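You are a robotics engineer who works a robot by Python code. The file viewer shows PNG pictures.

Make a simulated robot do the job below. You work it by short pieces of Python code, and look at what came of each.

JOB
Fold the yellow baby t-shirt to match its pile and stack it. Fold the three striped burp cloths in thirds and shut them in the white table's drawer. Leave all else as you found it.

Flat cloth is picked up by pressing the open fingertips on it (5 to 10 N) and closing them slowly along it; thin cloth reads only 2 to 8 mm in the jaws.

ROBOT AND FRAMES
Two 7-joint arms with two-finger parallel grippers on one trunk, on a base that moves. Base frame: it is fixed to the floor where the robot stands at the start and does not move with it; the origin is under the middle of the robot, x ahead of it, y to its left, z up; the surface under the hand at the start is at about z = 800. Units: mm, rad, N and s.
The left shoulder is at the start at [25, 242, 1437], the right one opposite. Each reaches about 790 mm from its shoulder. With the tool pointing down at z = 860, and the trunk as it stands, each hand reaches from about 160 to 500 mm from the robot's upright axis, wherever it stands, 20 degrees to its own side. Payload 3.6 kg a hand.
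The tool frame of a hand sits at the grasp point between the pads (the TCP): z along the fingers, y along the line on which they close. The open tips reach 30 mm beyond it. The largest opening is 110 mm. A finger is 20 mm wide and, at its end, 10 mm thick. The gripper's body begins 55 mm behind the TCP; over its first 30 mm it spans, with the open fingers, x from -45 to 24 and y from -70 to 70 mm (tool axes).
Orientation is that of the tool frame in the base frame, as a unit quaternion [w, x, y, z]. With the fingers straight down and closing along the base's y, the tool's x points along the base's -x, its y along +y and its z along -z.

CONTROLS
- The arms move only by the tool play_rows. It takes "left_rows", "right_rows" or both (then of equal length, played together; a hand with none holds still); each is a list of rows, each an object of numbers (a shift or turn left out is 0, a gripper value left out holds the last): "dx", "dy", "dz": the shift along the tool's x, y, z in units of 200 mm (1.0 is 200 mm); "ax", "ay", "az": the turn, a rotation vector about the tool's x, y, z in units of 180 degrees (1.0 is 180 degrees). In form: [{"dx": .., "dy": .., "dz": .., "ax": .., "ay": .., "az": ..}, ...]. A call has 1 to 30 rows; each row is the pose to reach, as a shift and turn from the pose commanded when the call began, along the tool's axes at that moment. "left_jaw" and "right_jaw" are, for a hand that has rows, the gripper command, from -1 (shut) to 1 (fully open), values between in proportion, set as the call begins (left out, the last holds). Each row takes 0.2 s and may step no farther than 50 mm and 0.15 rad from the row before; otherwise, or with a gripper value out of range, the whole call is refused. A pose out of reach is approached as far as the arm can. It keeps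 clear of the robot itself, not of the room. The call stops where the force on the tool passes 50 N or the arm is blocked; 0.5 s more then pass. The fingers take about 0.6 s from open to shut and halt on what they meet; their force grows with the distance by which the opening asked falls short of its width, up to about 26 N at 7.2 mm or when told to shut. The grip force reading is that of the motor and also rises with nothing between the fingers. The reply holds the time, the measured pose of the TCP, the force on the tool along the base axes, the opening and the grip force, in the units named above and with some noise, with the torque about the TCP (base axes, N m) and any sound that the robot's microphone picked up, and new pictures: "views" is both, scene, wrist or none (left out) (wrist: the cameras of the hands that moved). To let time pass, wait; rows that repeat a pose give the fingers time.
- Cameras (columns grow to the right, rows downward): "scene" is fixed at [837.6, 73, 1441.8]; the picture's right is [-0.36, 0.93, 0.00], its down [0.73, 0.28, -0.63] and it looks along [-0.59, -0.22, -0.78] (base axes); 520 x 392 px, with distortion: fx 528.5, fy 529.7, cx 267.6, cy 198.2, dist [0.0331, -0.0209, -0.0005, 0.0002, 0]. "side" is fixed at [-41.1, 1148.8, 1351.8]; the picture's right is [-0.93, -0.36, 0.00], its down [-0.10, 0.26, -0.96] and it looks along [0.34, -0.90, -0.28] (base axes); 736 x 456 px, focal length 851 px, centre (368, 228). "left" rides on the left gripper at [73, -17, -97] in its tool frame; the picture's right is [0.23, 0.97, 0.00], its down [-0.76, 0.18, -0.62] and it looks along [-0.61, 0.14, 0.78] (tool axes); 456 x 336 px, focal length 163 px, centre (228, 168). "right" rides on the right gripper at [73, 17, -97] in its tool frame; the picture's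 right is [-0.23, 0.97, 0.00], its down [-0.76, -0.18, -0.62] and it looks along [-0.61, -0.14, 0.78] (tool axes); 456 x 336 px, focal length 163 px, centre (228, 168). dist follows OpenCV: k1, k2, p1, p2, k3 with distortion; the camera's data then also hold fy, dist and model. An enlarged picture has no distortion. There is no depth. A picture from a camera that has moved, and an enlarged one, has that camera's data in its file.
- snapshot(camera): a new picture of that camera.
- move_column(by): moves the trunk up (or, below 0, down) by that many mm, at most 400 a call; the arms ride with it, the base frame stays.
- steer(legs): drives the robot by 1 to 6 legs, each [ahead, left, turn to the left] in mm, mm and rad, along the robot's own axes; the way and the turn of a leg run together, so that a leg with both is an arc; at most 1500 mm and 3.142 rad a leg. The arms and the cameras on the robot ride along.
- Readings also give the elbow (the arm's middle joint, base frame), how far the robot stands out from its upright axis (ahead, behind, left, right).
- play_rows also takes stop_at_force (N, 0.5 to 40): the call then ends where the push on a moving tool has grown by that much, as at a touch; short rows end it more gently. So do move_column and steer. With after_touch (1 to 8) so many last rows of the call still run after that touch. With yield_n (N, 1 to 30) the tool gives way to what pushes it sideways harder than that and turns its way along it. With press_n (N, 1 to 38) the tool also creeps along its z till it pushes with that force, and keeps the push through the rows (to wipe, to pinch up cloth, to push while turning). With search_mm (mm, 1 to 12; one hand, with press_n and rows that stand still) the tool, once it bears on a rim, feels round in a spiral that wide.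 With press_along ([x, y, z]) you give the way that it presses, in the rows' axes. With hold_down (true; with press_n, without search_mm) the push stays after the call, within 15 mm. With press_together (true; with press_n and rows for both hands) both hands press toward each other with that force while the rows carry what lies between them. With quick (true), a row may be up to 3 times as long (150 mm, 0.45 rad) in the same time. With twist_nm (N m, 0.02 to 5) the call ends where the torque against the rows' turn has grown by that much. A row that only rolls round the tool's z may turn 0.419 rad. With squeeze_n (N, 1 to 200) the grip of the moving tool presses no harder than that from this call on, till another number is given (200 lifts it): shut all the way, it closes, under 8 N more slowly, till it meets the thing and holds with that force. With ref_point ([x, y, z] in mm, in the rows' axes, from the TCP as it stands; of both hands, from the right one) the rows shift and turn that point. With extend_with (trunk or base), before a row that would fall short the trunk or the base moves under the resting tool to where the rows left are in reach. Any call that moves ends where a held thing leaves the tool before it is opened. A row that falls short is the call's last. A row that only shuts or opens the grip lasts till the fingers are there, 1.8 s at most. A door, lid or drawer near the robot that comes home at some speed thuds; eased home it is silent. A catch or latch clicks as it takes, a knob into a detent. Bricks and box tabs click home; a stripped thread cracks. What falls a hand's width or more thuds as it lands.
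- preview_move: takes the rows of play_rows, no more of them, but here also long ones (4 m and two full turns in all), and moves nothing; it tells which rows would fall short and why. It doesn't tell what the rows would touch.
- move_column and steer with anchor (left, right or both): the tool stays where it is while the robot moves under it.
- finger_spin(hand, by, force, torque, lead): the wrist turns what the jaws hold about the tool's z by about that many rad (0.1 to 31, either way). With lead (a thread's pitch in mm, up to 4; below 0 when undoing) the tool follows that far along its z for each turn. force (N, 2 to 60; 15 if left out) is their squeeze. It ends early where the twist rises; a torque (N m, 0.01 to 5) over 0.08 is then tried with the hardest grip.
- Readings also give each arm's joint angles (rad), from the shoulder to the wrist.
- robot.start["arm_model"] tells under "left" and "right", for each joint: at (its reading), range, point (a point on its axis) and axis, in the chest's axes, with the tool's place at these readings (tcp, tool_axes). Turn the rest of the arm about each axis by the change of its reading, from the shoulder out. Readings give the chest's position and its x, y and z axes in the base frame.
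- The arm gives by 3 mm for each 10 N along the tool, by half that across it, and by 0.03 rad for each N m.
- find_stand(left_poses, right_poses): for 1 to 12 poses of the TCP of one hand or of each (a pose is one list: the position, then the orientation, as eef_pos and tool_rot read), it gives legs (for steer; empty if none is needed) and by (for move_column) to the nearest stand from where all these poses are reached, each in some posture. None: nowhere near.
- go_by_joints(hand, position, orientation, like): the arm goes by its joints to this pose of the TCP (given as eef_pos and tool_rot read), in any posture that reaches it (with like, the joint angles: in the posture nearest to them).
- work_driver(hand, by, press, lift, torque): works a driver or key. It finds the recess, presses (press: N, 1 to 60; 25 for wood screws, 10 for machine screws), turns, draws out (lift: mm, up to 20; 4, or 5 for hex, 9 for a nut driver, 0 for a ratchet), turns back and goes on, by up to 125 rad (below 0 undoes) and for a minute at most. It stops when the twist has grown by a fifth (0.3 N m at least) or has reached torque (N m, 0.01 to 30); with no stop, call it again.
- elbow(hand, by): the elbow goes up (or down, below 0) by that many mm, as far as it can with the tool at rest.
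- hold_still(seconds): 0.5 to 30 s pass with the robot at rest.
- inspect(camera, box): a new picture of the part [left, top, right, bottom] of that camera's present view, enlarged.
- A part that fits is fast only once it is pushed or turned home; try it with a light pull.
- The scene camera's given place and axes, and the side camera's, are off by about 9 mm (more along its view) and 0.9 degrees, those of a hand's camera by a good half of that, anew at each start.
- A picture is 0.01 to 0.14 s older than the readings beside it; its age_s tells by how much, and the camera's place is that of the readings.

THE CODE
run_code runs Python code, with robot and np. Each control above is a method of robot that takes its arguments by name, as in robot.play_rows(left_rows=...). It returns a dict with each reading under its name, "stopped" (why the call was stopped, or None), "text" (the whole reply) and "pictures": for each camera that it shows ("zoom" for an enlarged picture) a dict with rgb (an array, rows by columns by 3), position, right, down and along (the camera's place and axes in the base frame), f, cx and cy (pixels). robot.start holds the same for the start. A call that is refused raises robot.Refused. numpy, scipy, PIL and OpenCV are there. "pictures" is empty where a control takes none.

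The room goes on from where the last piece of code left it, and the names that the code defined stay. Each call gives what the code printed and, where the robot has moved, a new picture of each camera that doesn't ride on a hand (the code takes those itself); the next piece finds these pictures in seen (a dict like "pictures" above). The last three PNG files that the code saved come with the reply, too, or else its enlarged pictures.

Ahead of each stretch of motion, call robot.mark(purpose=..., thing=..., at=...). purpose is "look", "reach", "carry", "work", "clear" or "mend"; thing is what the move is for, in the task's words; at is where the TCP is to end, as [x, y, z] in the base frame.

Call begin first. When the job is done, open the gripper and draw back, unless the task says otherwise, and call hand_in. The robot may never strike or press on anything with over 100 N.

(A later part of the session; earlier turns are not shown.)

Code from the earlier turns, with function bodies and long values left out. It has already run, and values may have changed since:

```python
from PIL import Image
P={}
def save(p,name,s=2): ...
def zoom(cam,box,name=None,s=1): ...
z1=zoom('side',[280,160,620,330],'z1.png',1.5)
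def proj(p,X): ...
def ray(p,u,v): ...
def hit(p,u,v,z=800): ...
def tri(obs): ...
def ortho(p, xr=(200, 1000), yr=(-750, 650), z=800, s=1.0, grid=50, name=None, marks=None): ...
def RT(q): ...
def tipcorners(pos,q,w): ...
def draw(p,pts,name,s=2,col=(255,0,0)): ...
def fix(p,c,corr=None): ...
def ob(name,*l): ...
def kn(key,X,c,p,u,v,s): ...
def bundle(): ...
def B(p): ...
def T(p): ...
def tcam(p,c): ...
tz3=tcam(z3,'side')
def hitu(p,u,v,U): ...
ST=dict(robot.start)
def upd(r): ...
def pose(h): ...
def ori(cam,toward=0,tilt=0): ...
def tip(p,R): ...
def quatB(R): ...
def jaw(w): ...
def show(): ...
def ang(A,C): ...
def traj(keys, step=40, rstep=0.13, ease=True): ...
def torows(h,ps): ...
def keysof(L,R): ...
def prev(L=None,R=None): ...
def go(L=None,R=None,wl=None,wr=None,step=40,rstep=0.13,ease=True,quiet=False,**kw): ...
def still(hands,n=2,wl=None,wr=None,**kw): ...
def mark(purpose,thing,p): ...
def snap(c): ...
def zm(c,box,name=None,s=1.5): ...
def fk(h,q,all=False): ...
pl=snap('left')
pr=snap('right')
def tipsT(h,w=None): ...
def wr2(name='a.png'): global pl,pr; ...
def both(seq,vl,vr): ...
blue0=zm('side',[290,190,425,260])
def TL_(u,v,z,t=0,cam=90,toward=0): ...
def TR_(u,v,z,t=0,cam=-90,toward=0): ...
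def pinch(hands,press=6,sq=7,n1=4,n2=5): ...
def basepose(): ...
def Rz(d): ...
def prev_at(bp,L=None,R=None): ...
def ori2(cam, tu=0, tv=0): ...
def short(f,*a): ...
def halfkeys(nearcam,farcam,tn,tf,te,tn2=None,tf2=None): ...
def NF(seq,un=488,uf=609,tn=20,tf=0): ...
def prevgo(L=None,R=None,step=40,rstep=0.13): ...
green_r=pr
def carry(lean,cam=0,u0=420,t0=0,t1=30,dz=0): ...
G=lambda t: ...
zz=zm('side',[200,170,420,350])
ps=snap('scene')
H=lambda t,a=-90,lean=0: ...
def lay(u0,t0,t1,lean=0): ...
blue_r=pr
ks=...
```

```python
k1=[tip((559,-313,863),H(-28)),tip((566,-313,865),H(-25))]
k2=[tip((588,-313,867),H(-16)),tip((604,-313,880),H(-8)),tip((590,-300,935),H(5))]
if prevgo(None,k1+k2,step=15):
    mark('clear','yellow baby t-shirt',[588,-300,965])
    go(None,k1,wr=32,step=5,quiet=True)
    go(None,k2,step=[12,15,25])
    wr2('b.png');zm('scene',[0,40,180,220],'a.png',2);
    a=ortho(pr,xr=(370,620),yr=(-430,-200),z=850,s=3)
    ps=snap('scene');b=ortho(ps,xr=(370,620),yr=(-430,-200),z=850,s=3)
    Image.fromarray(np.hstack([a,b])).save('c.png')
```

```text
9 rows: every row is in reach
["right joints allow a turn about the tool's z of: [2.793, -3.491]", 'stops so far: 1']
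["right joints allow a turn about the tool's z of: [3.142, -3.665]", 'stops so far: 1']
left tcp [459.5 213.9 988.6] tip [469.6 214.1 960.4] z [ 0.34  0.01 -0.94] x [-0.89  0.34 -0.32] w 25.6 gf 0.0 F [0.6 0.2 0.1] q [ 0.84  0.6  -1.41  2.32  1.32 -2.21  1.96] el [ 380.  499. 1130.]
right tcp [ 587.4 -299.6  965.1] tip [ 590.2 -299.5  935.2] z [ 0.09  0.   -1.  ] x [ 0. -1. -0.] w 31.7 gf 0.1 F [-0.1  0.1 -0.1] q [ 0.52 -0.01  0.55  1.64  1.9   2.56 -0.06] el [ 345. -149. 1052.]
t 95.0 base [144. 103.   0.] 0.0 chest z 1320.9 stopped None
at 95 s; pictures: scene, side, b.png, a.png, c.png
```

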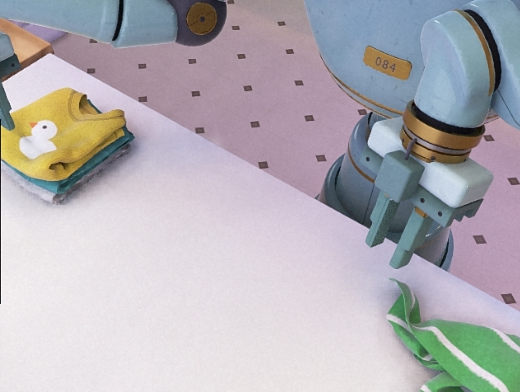

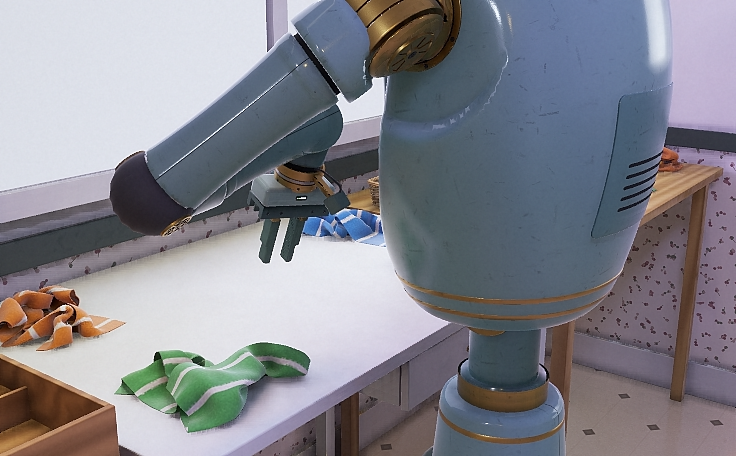

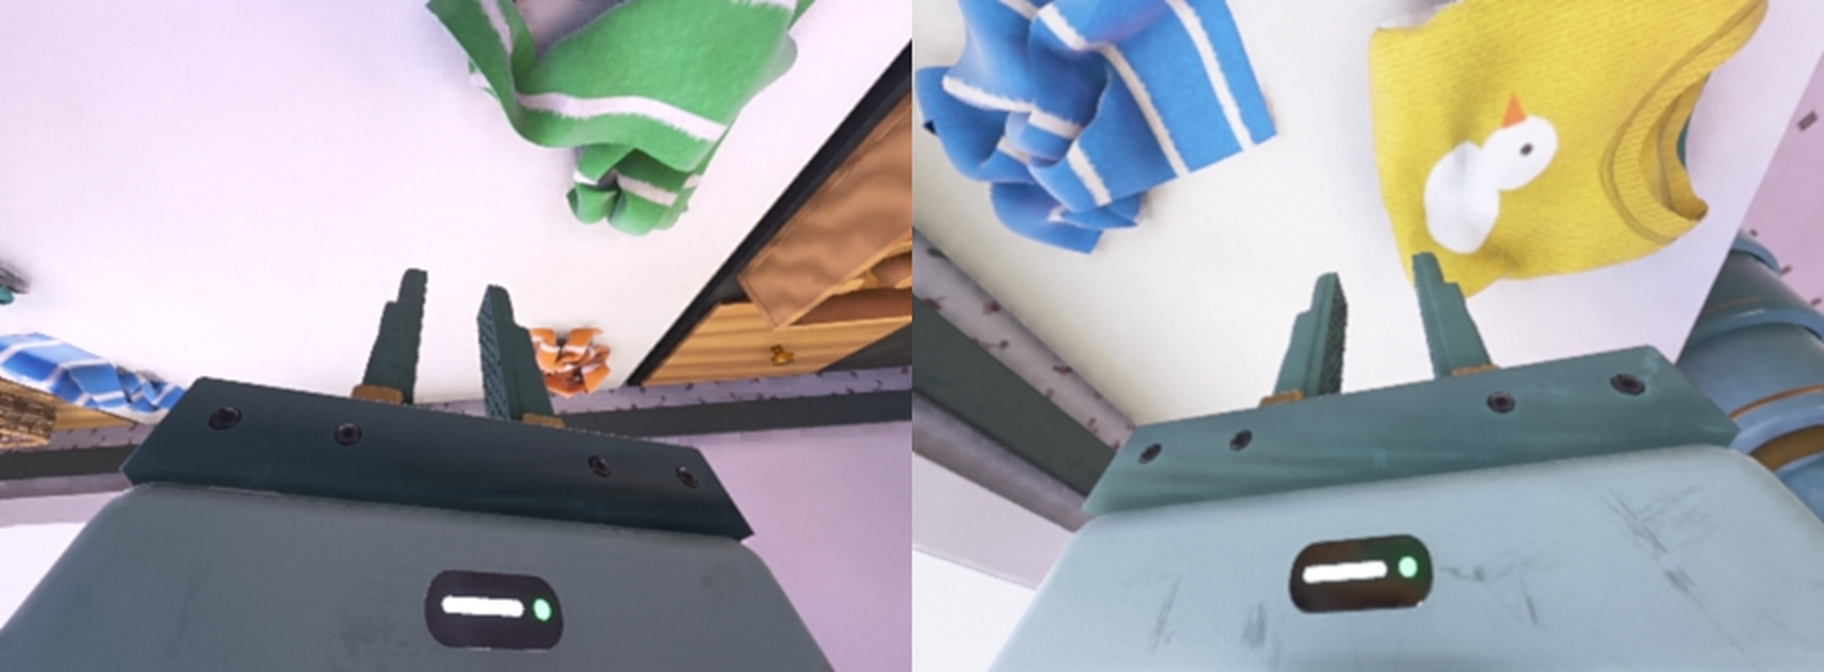

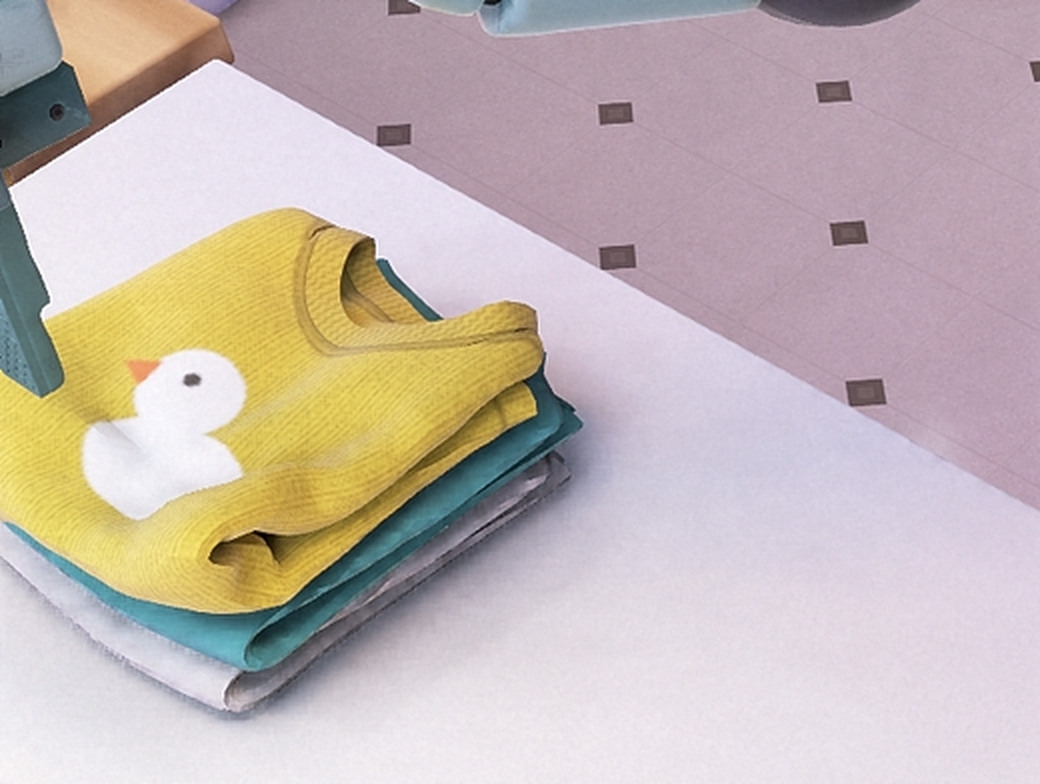

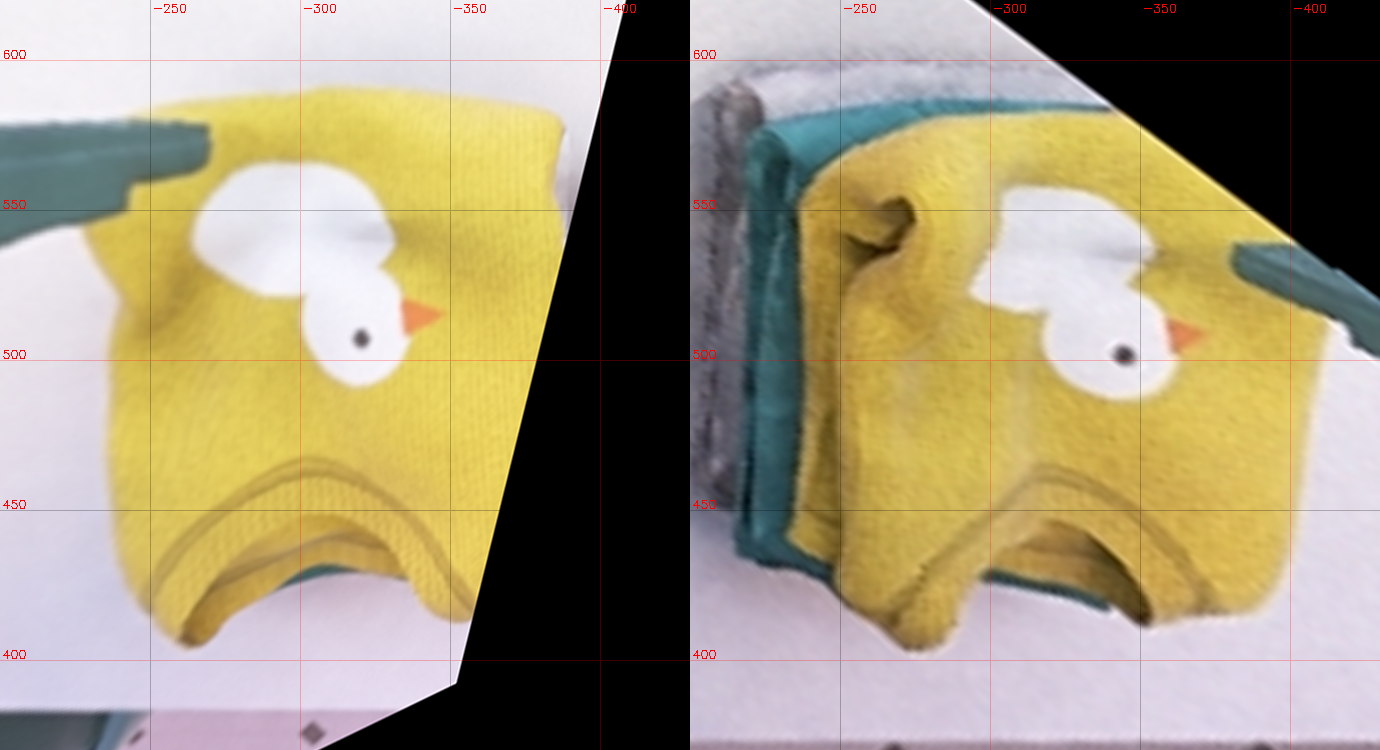

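```python
blue_r2=pr
s1=zm('scene',[0,75,140,205],'a.png',2)
r1=zm('right',[220,0,430,170],'b.png',2.4)
l1=zm('left',[0,110,70,180],'c.png',2)
print(pl['position'],pr['position'])
```

```text
[ 353.4   223.8  1053.08] [ 565.74 -371.64 1063.27]
at 95 s; pictures: a.png, b.png, c.png
```

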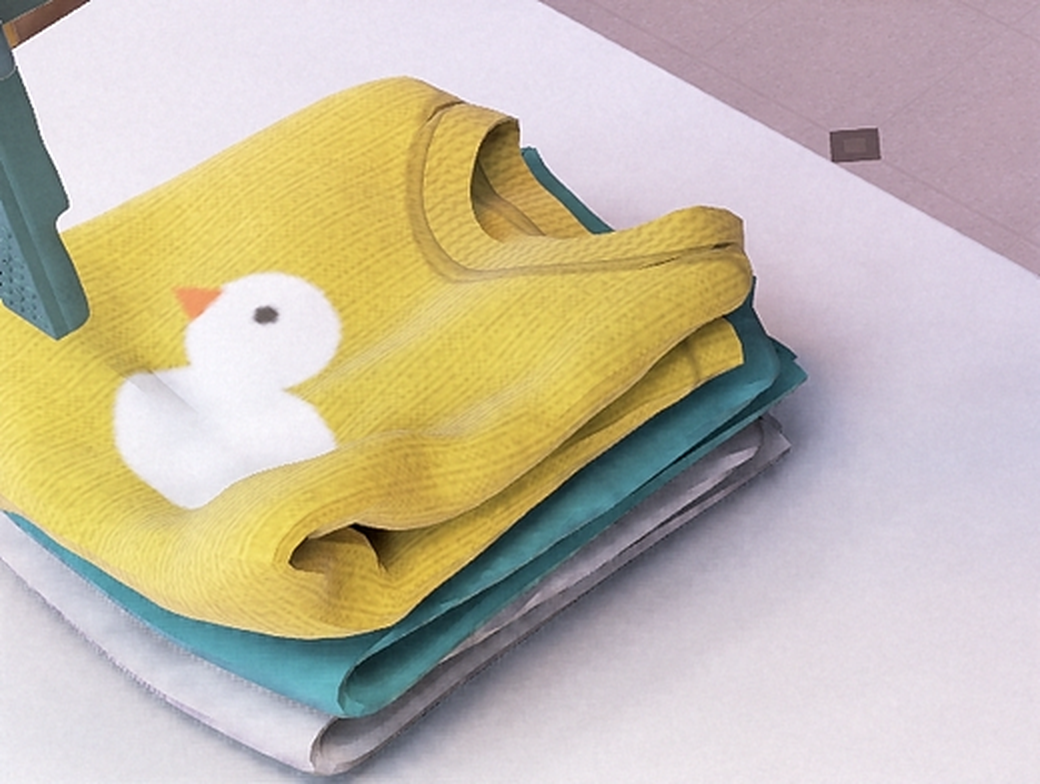

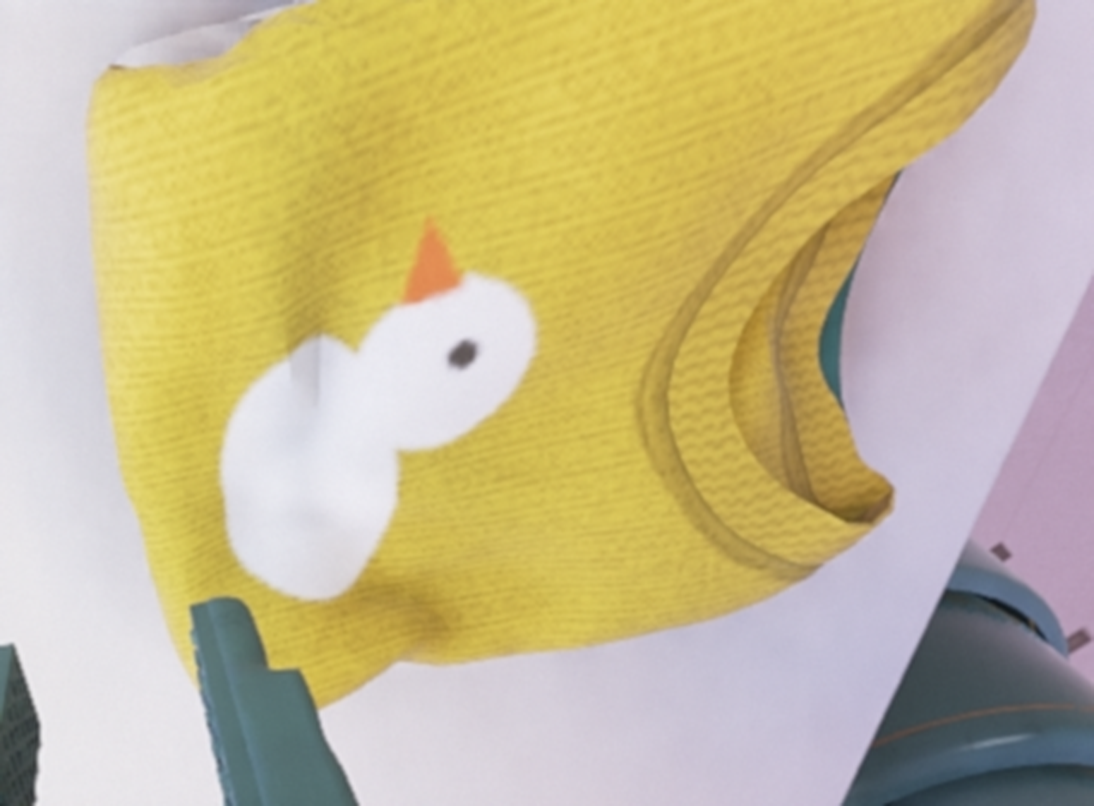

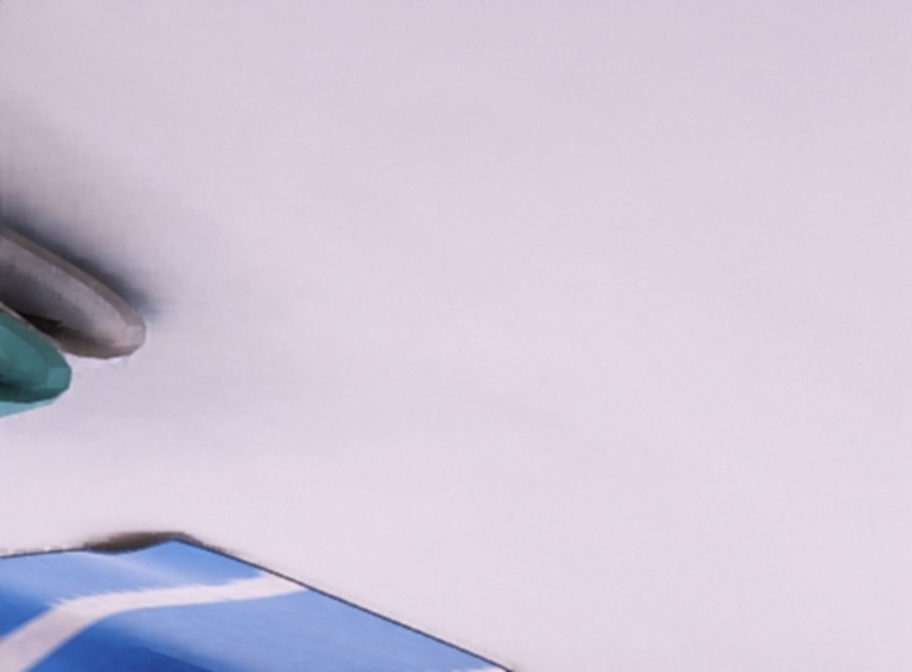

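```python
print('eye',tri([(s1,265/2,315/2),(r1,462/2.4,353/2.4)]))
print('beak',tri([(s1,173/2,289/2),(r1,430/2.4,215/2.4)]))
print('neck L',tri([(s1,744/2,246/2),(r1,892/2.4,500/2.4)]))
for (a,b) in [((300,510),(330,700)),((300,510),(280,720)),((360,525),(400,660)),((290,560),(260,720))]:
    print(tri([(s1,a[0]/2,a[1]/2),(r1,b[0]/2.4,b[1]/2.4)]))
```

```text
eye (array([ 511.49, -324.97,  868.26]), [0.9427387645189035, 0.9427387645189047])
beak (array([ 519.03, -351.06,  868.52]), [0.8441810913333315, 0.8441810913333239])
neck L (array([ 407.14, -265.41,  849.62]), [2.390633077717654, 2.3906330777174976])
(array([ 549.39, -252.35,  881.77]), [4.894579623615163, 4.894579623615125])
(array([ 557.12, -248.63,  885.31]), [1.070351736372681, 1.0703517363726973])
(array([ 533.02, -253.22,  866.42]), [9.27498559508934, 9.27498559508922])
(array([ 563.95, -245.18,  878.07]), [0.6907063334906558, 0.6907063334907622])
at 95 s; pictures: none, as the robot has not moved
```

```python
mark('work','yellow baby t-shirt',[554,-256,878])
go(None,[tip((556,-260,905),H(0)),tip((552,-257,885),H(0))],wr=12,step=25,quiet=True)
go(None,[tip((556,-255,848),H(0))],step=10,stop_at_force=3)
zm('scene',[0,75,140,205],'c.png',2)
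mark('clear','yellow baby t-shirt',[560,-215,965])
go(None,[tip((557,-254,890),H(0)),tip((565,-215,935),H(8))],step=25)
s1=zm('scene',[0,75,140,205],'a.png',2);wr2('b.png')
```

```text
["right joints allow a turn about the tool's z of: [0.873, -3.84]", 'stops so far: 1']
STOPPED stopped in row 5 (right hand): the force on the tool changed by as much as was asked; the commanded pose now lies on the row's line, as far along as the tool got
["right joints allow a turn about the tool's z of: [0.524, -3.84]", 'stops so far: 1', "stopped in row 5 (right hand): the force on the tool changed by as much as was asked; the commanded pose now lies on the row's line, as far along as the tool got"]
left tcp [459.2 214.3 988.6] tip [469.4 214.4 960.4] z [ 0.34  0.   -0.94] x [-0.89  0.34 -0.32] w 25.6 gf 0.0 F [ 0.3 -0.1  0.1] q [ 0.84  0.6  -1.41  2.32  1.32 -2.21  1.96] el [ 380.  499. 1130.]
right tcp [ 556.2 -255.9  882.9] tip [ 556.2 -256.   852.9] z [ 0. -0. -1.] x [ 0. -1.  0.] w 11.5 gf 0.4 F [0.1 0.2 2.8] q [ 0.4  -0.15  0.57  1.59  2.02  2.25  0.18] el [ 311. -106. 1036.]
t 98.6 base [144. 103.   0.] 0.0 chest z 1320.9 stopped stopped in row 5 (right hand): the force on the tool changed by as much as was asked; the commanded pose now lies on the row's line, as far along as the tool got
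["right joints allow a turn about the tool's z of: [0.0, -4.014]", 'stops so far: 1']
left tcp [459.5 213.9 988.6] tip [469.6 214.2 960.4] z [ 0.34  0.01 -0.94] x [-0.89  0.34 -0.32] w 25.6 gf 0.2 F [0.3 0.1 0. ] q [ 0.84  0.6  -1.41  2.32  1.32 -2.21  1.96] el [ 380.  499. 1130.]
right tcp [ 561.1 -214.8  964. ] tip [ 565.2 -214.7  934.3] z [ 0.14  0.   -0.99] x [ 0. -1. -0.] w 11.5 gf 0.0 F [ 0.  -0.1  0. ] q [ 0.35 -0.16  0.39  1.9   1.85  2.61  0.04] el [ 299.  -99. 1032.]
t 100.0 base [144. 103.   0.] 0.0 chest z 1321.0 stopped None
at 100 s; pictures: scene, side, c.png, a.png, b.png
```

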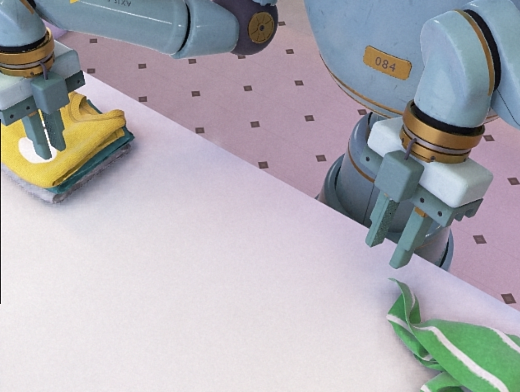

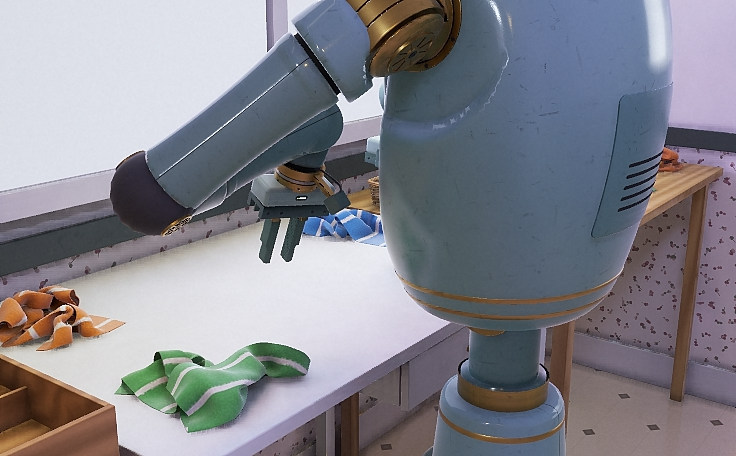

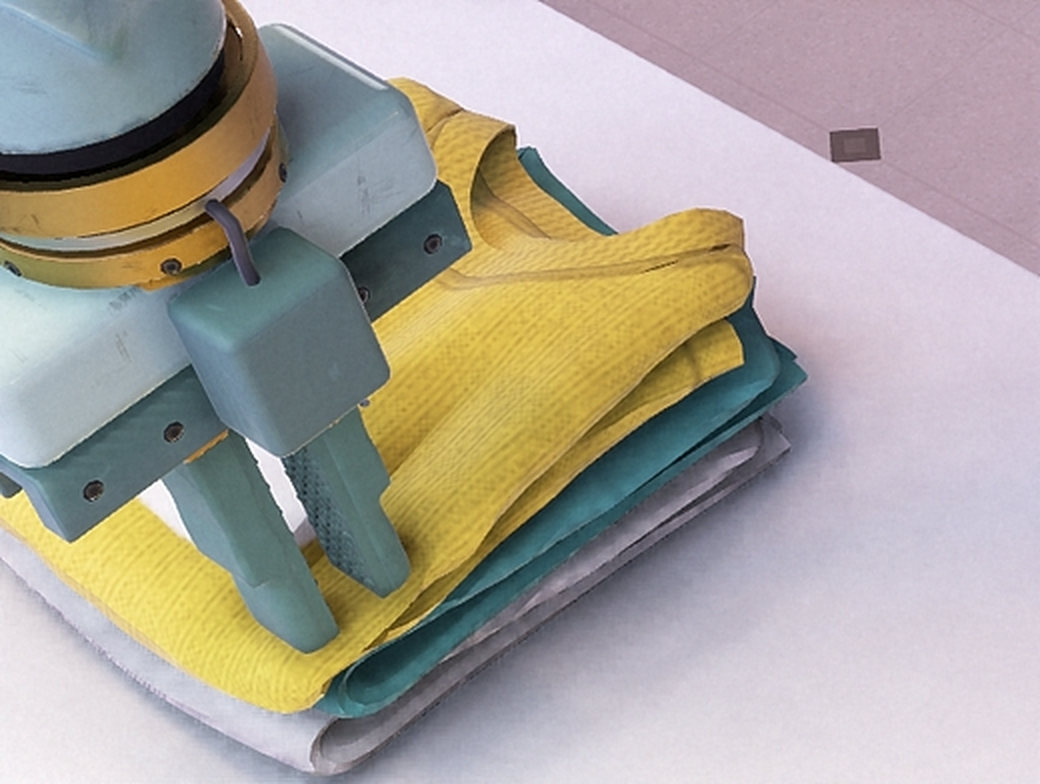

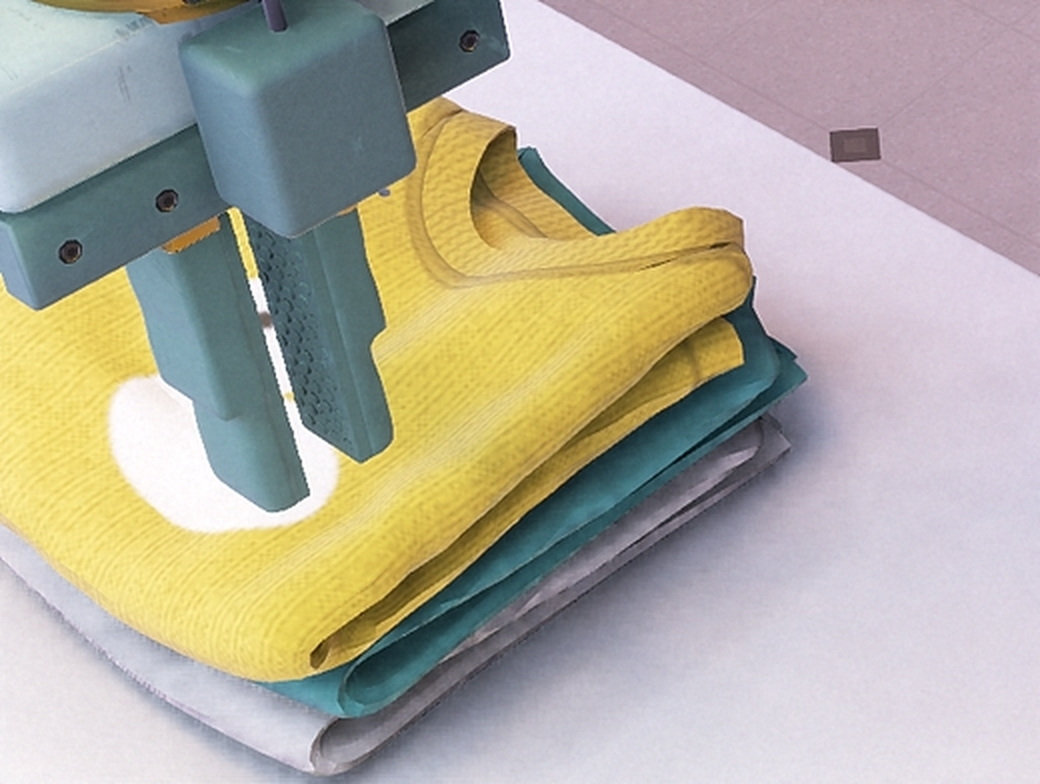

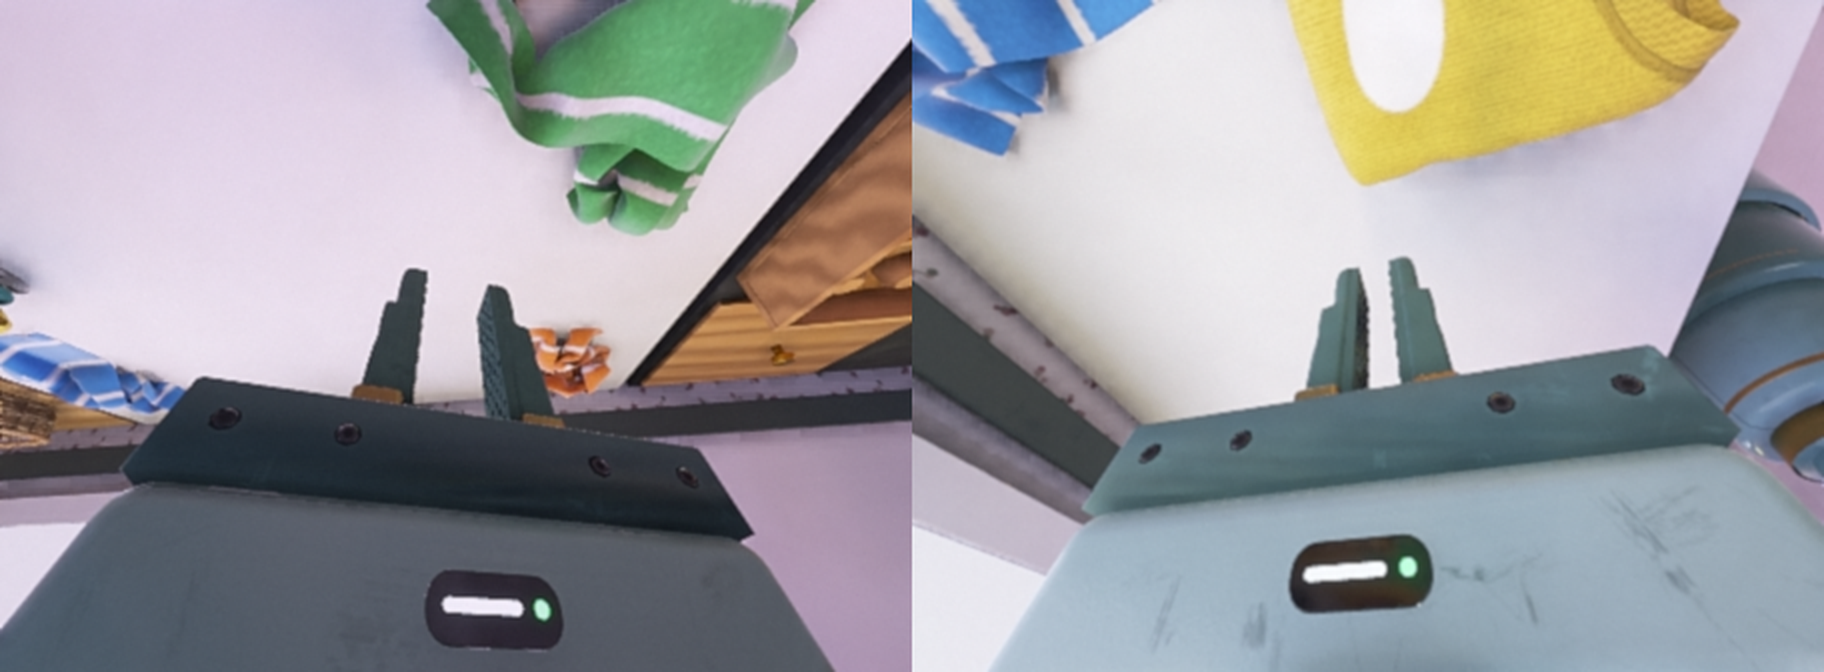

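```python
show()
g_sd=zm('side',[110,335,320,440],'a.png',2)
g_l=zm('left',[200,0,420,130],'b.png',2.6)
save(green_r,'c.png',3)
```

```text
left tcp [459.5 213.9 988.6] tip [469.6 214.2 960.4] z [ 0.34  0.01 -0.94] x [-0.89  0.34 -0.32] w 25.6 gf 0.2 F [0.3 0.1 0. ] q [ 0.84  0.6  -1.41  2.32  1.32 -2.21  1.96] el [ 380.  499. 1130.]
right tcp [ 561.1 -214.8  964. ] tip [ 565.2 -214.7  934.3] z [ 0.14  0.   -0.99] x [ 0. -1. -0.] w 11.5 gf 0.0 F [ 0.  -0.1  0. ] q [ 0.35 -0.16  0.39  1.9   1.85  2.61  0.04] el [ 299.  -99. 1032.]
t 100.0 base [144. 103.   0.] 0.0 chest z 1321.0 stopped None
at 100 s; pictures: a.png, b.png, c.png
```

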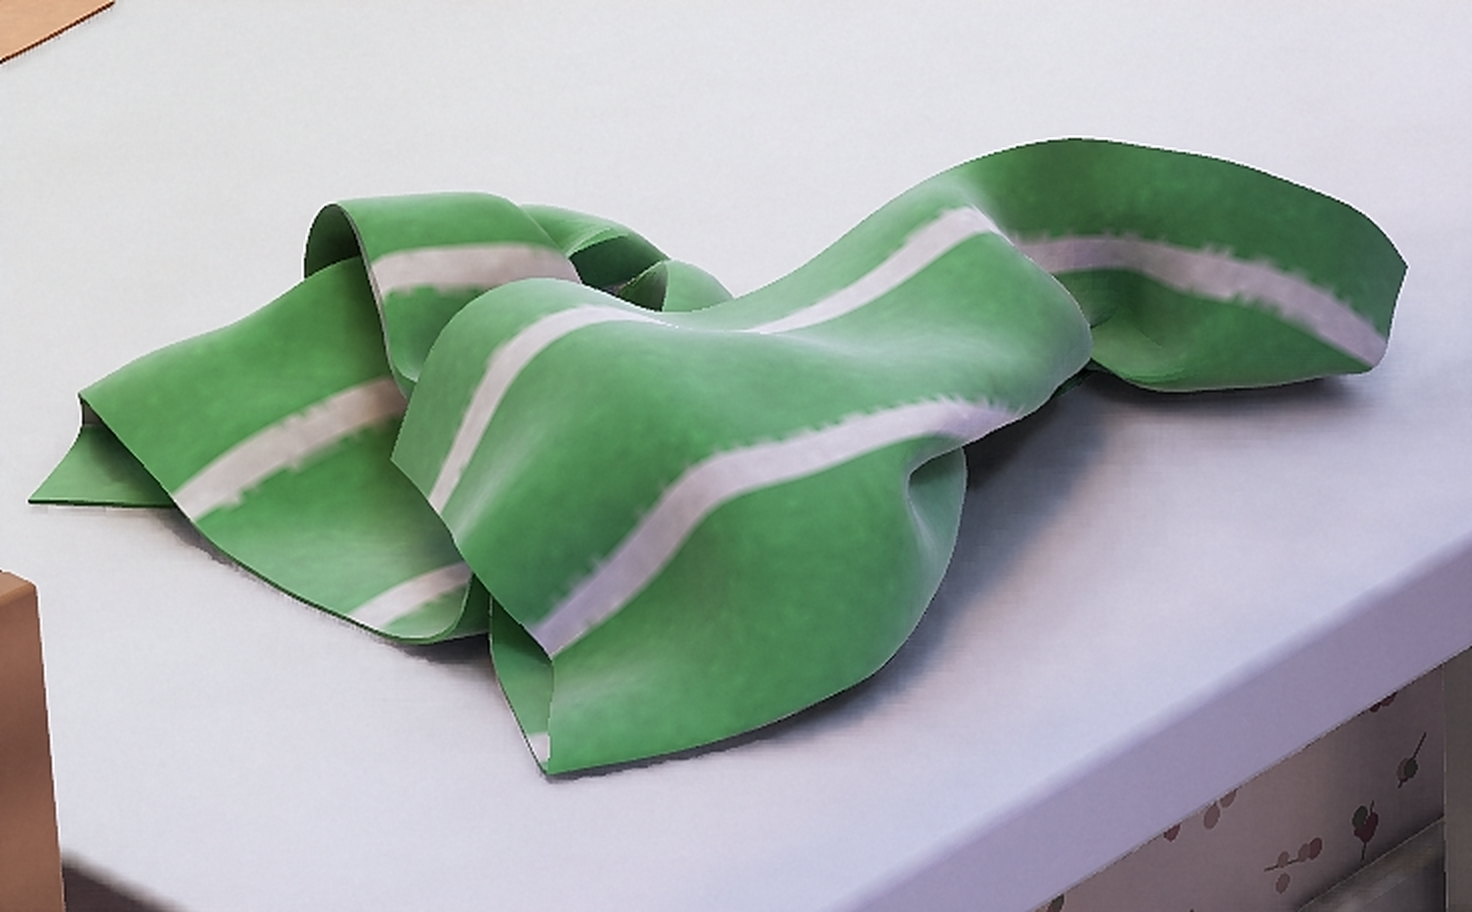

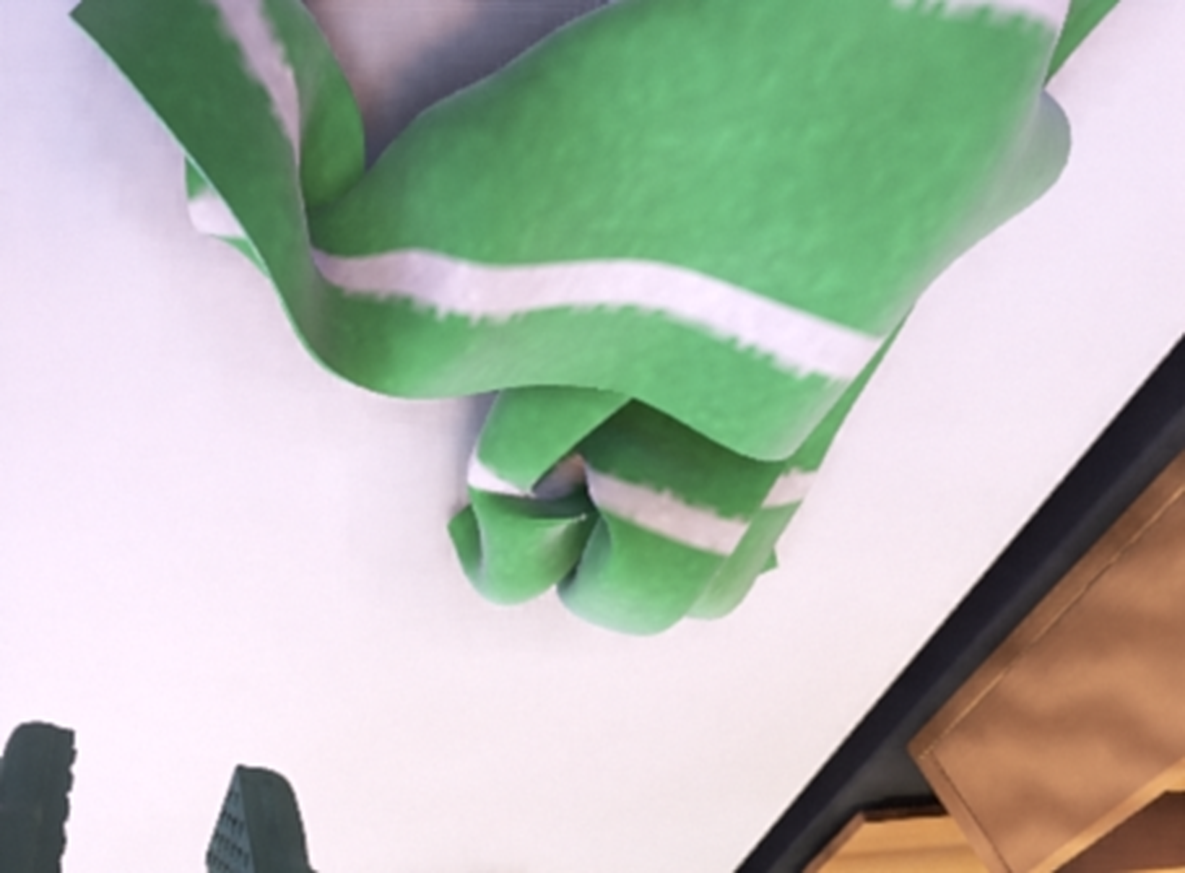

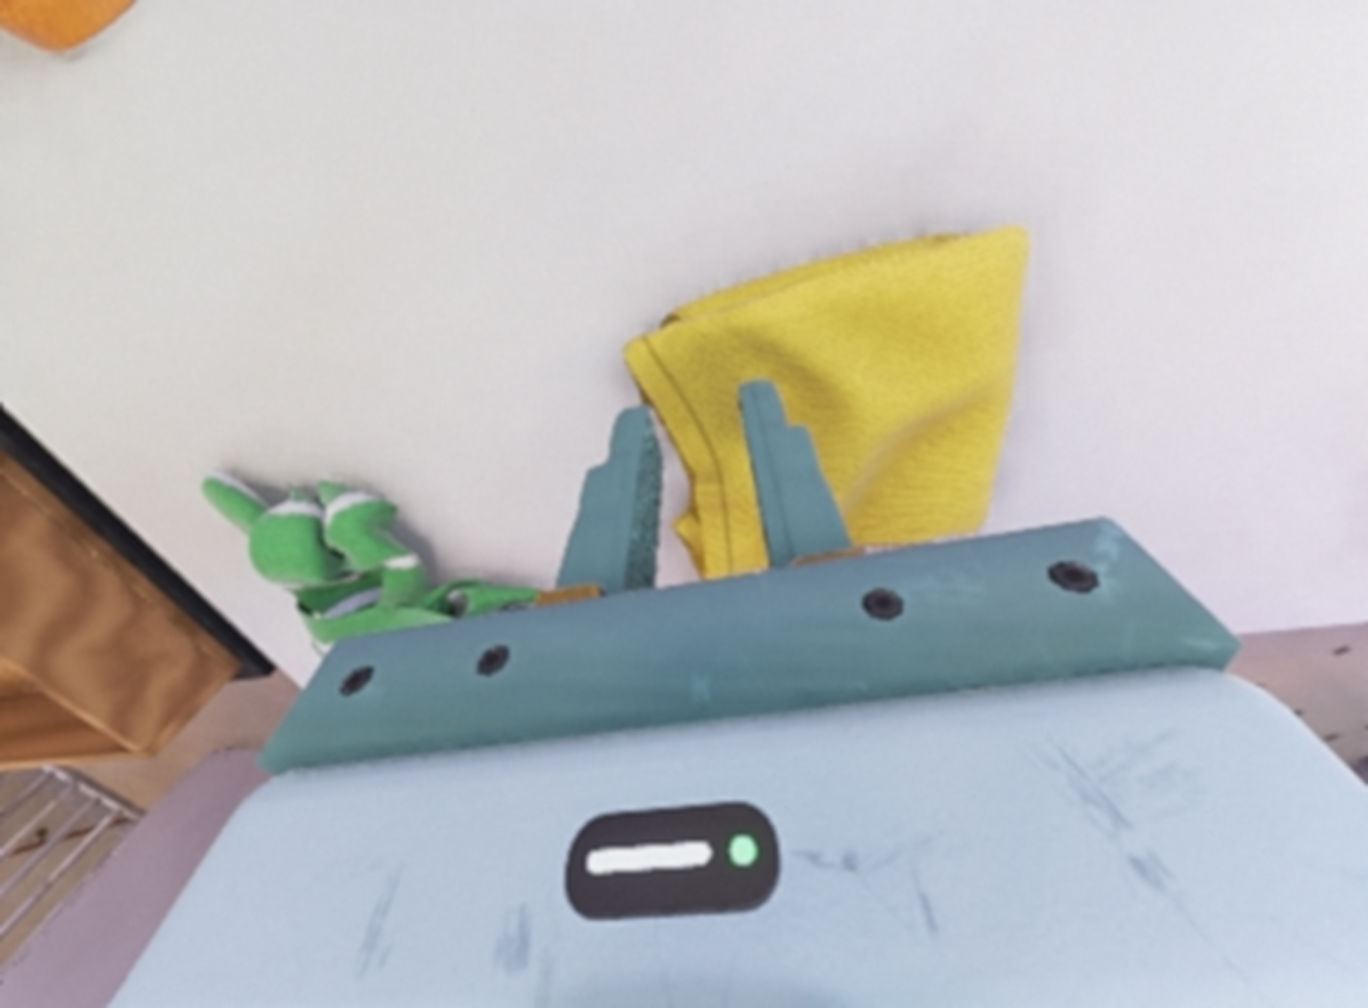

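```python
print('green A',tri([(g_sd,1407/2,265/2),(g_l,70/2.6,13/2.6)]),'B',tri([(g_sd,390/2,460/2),(g_l,790/2.6,458/2.6)]))
PL0=tcam(P['left'],'left');PS0=tcam(P['side'],'side')
print('left leg foot',hit(PL0,660/2.5,236/2.5,0),'right leg',hit(PS0,527,440,300))
a=ortho(blue_r2,xr=(600,1000),yr=(-560,-220),z=810,s=2)
b=ortho(blue_r,xr=(600,1000),yr=(-560,-220),z=810,s=2)
Image.fromarray(np.hstack([a,b])).save('a.png')
save(blue0,'b.png',2)
Image.fromarray(np.hstack([blue_r2['rgb'][:140,:200],blue_r['rgb'][10:150,:200]])).resize((1800,630),Image.LANCZOS).save('c.png')
```

```text
green A (array([407.  , 211.65, 816.45]), [1.0213440566894336, 1.0213440566894927]) B (array([515.72, 396.72, 818.21]), [6.225959113305752, 6.225959113305767])
left leg foot [389.22 472.68   0.  ] right leg [ 427.89 -597.91  300.  ]
at 100 s; pictures: a.png, b.png, c.png
```

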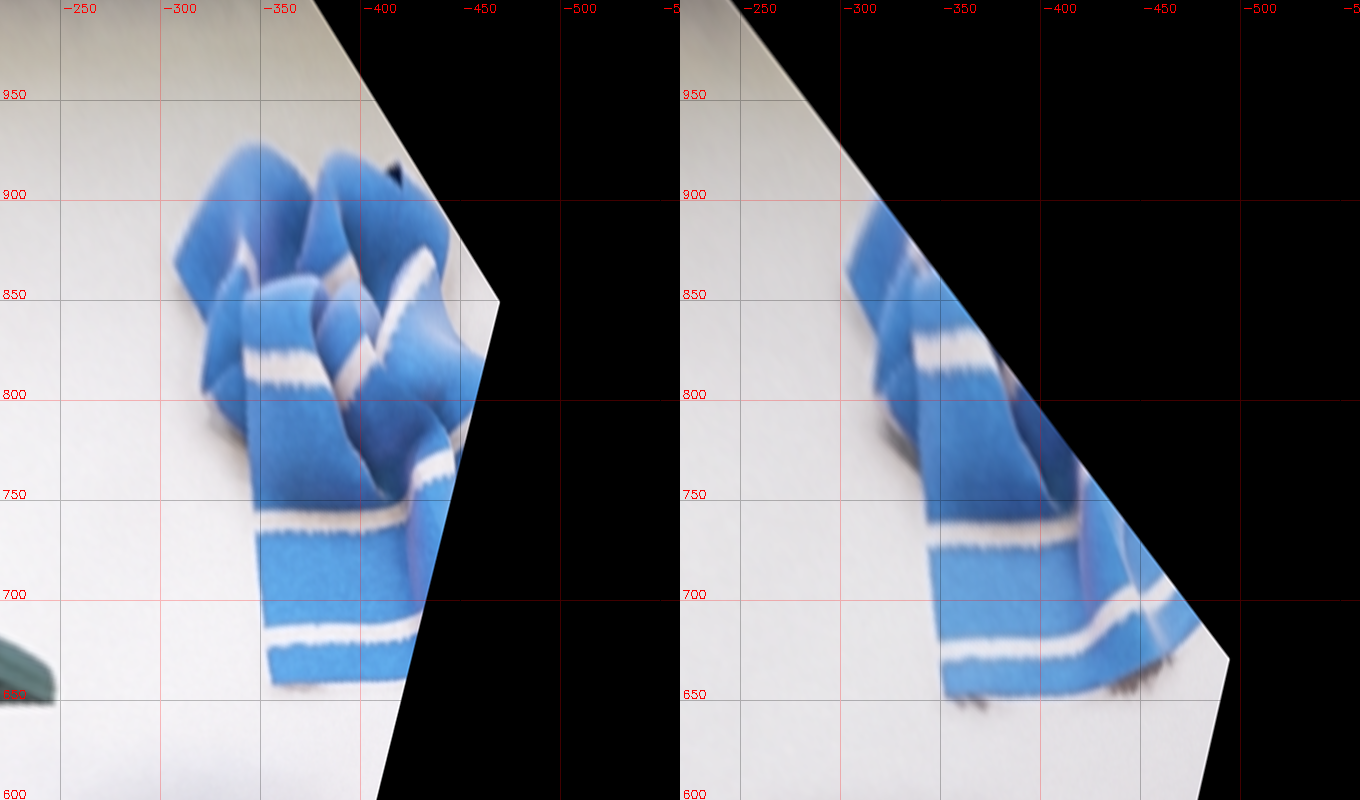

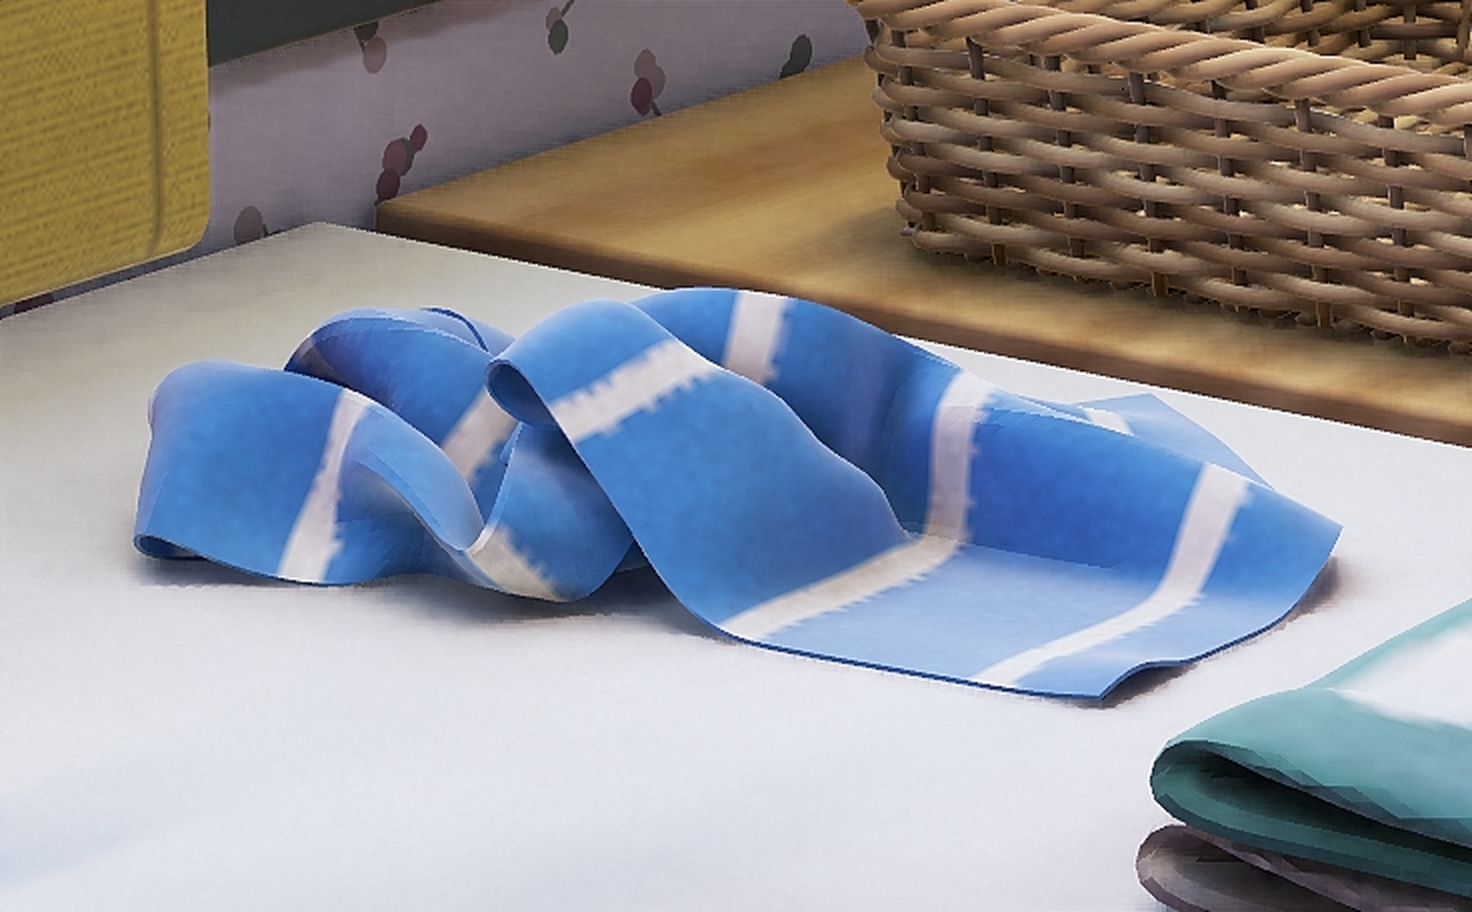

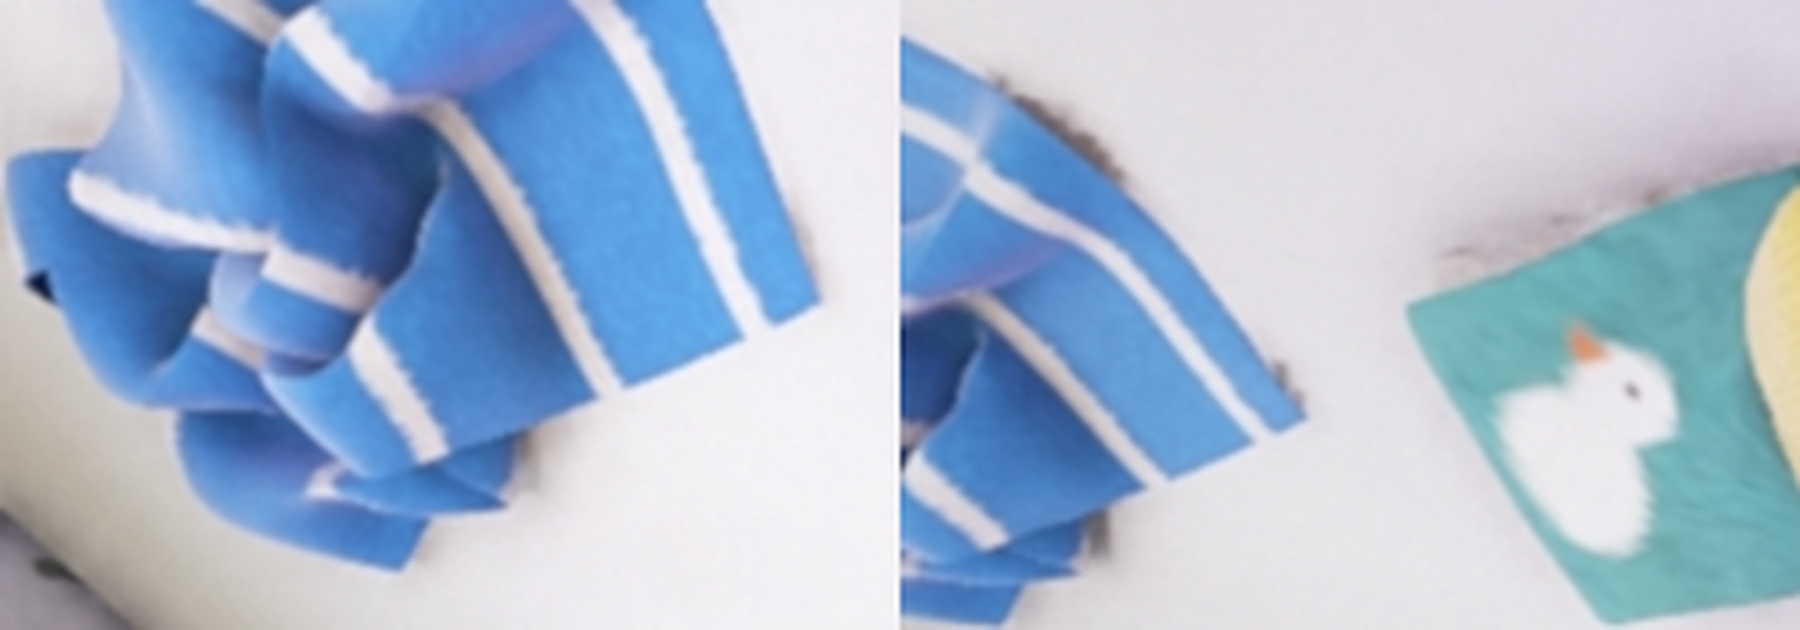

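```python
for z_ in(802,810,820):print('C2',z_,hit(blue0,1150/2,393/2,z_),'kink',hit(blue0,1342/2,527/2,z_))
print('C1',hit(blue0,1102/2,698/2,802))
tz1=tcam(z1,'side')
print('basket base',hit(tz1,530/1.5,258/1.5,802),hit(tz1,675/1.5,205/1.5,802))
b=hit(tz1,530/1.5,258/1.5,802);print('basket top',hitu(tz1,537/1.5,180/1.5,b[0]-10))
for z_ in(50,150,250):print('base edge',z_,hit(PL0,640/2.5,55/2.5,z_),hit(PL0,695/2.5,5/2.5,z_),hit(PL0,500/2.5,22/2.5,z_))
print('right leg',hitu(tz3,680/1.5,600/1.5,395),hitu(tz3,728/1.5,600/1.5,355),hitu(tz3,752/1.5,600/1.5,355))
print(ST['stands out'])
l1=zm('left',[0,150,110,230],'a.png',2.5)
save(blue_r,'b.png',3)
```

```text
C2 802 [ 776.53 -540.31  802.  ] kink [ 684.51 -478.5   802.  ]
C2 810 [ 760.22 -516.7   810.  ] kink [ 669.54 -455.8   810.  ]
C2 820 [ 739.83 -487.19  820.  ] kink [ 650.83 -427.41  820.  ]
C1 [ 656.12 -350.5   802.  ]
basket base [ 684.95 -609.86  802.  ] [ 675.44 -813.26  802.  ]
basket top [ 674.95 -600.28  864.95]
base edge 50 [126.76 217.    50.  ] [ 18.88 267.47  50.  ] [216.96 -45.27  50.  ]
base edge 150 [137.62 207.35 150.  ] [ 39.66 253.18 150.  ] [219.52 -30.8  150.  ]
base edge 250 [148.47 197.7  250.  ] [ 60.44 238.89 250.  ] [222.08 -16.33 250.  ]
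right leg [ 395.   -488.46  388.94] [ 355.   -480.19  406.22] [ 355.   -520.76  387.82]
[470.0, 290.0, 460.0, 420.0]
at 100 s; pictures: a.png, b.png
```

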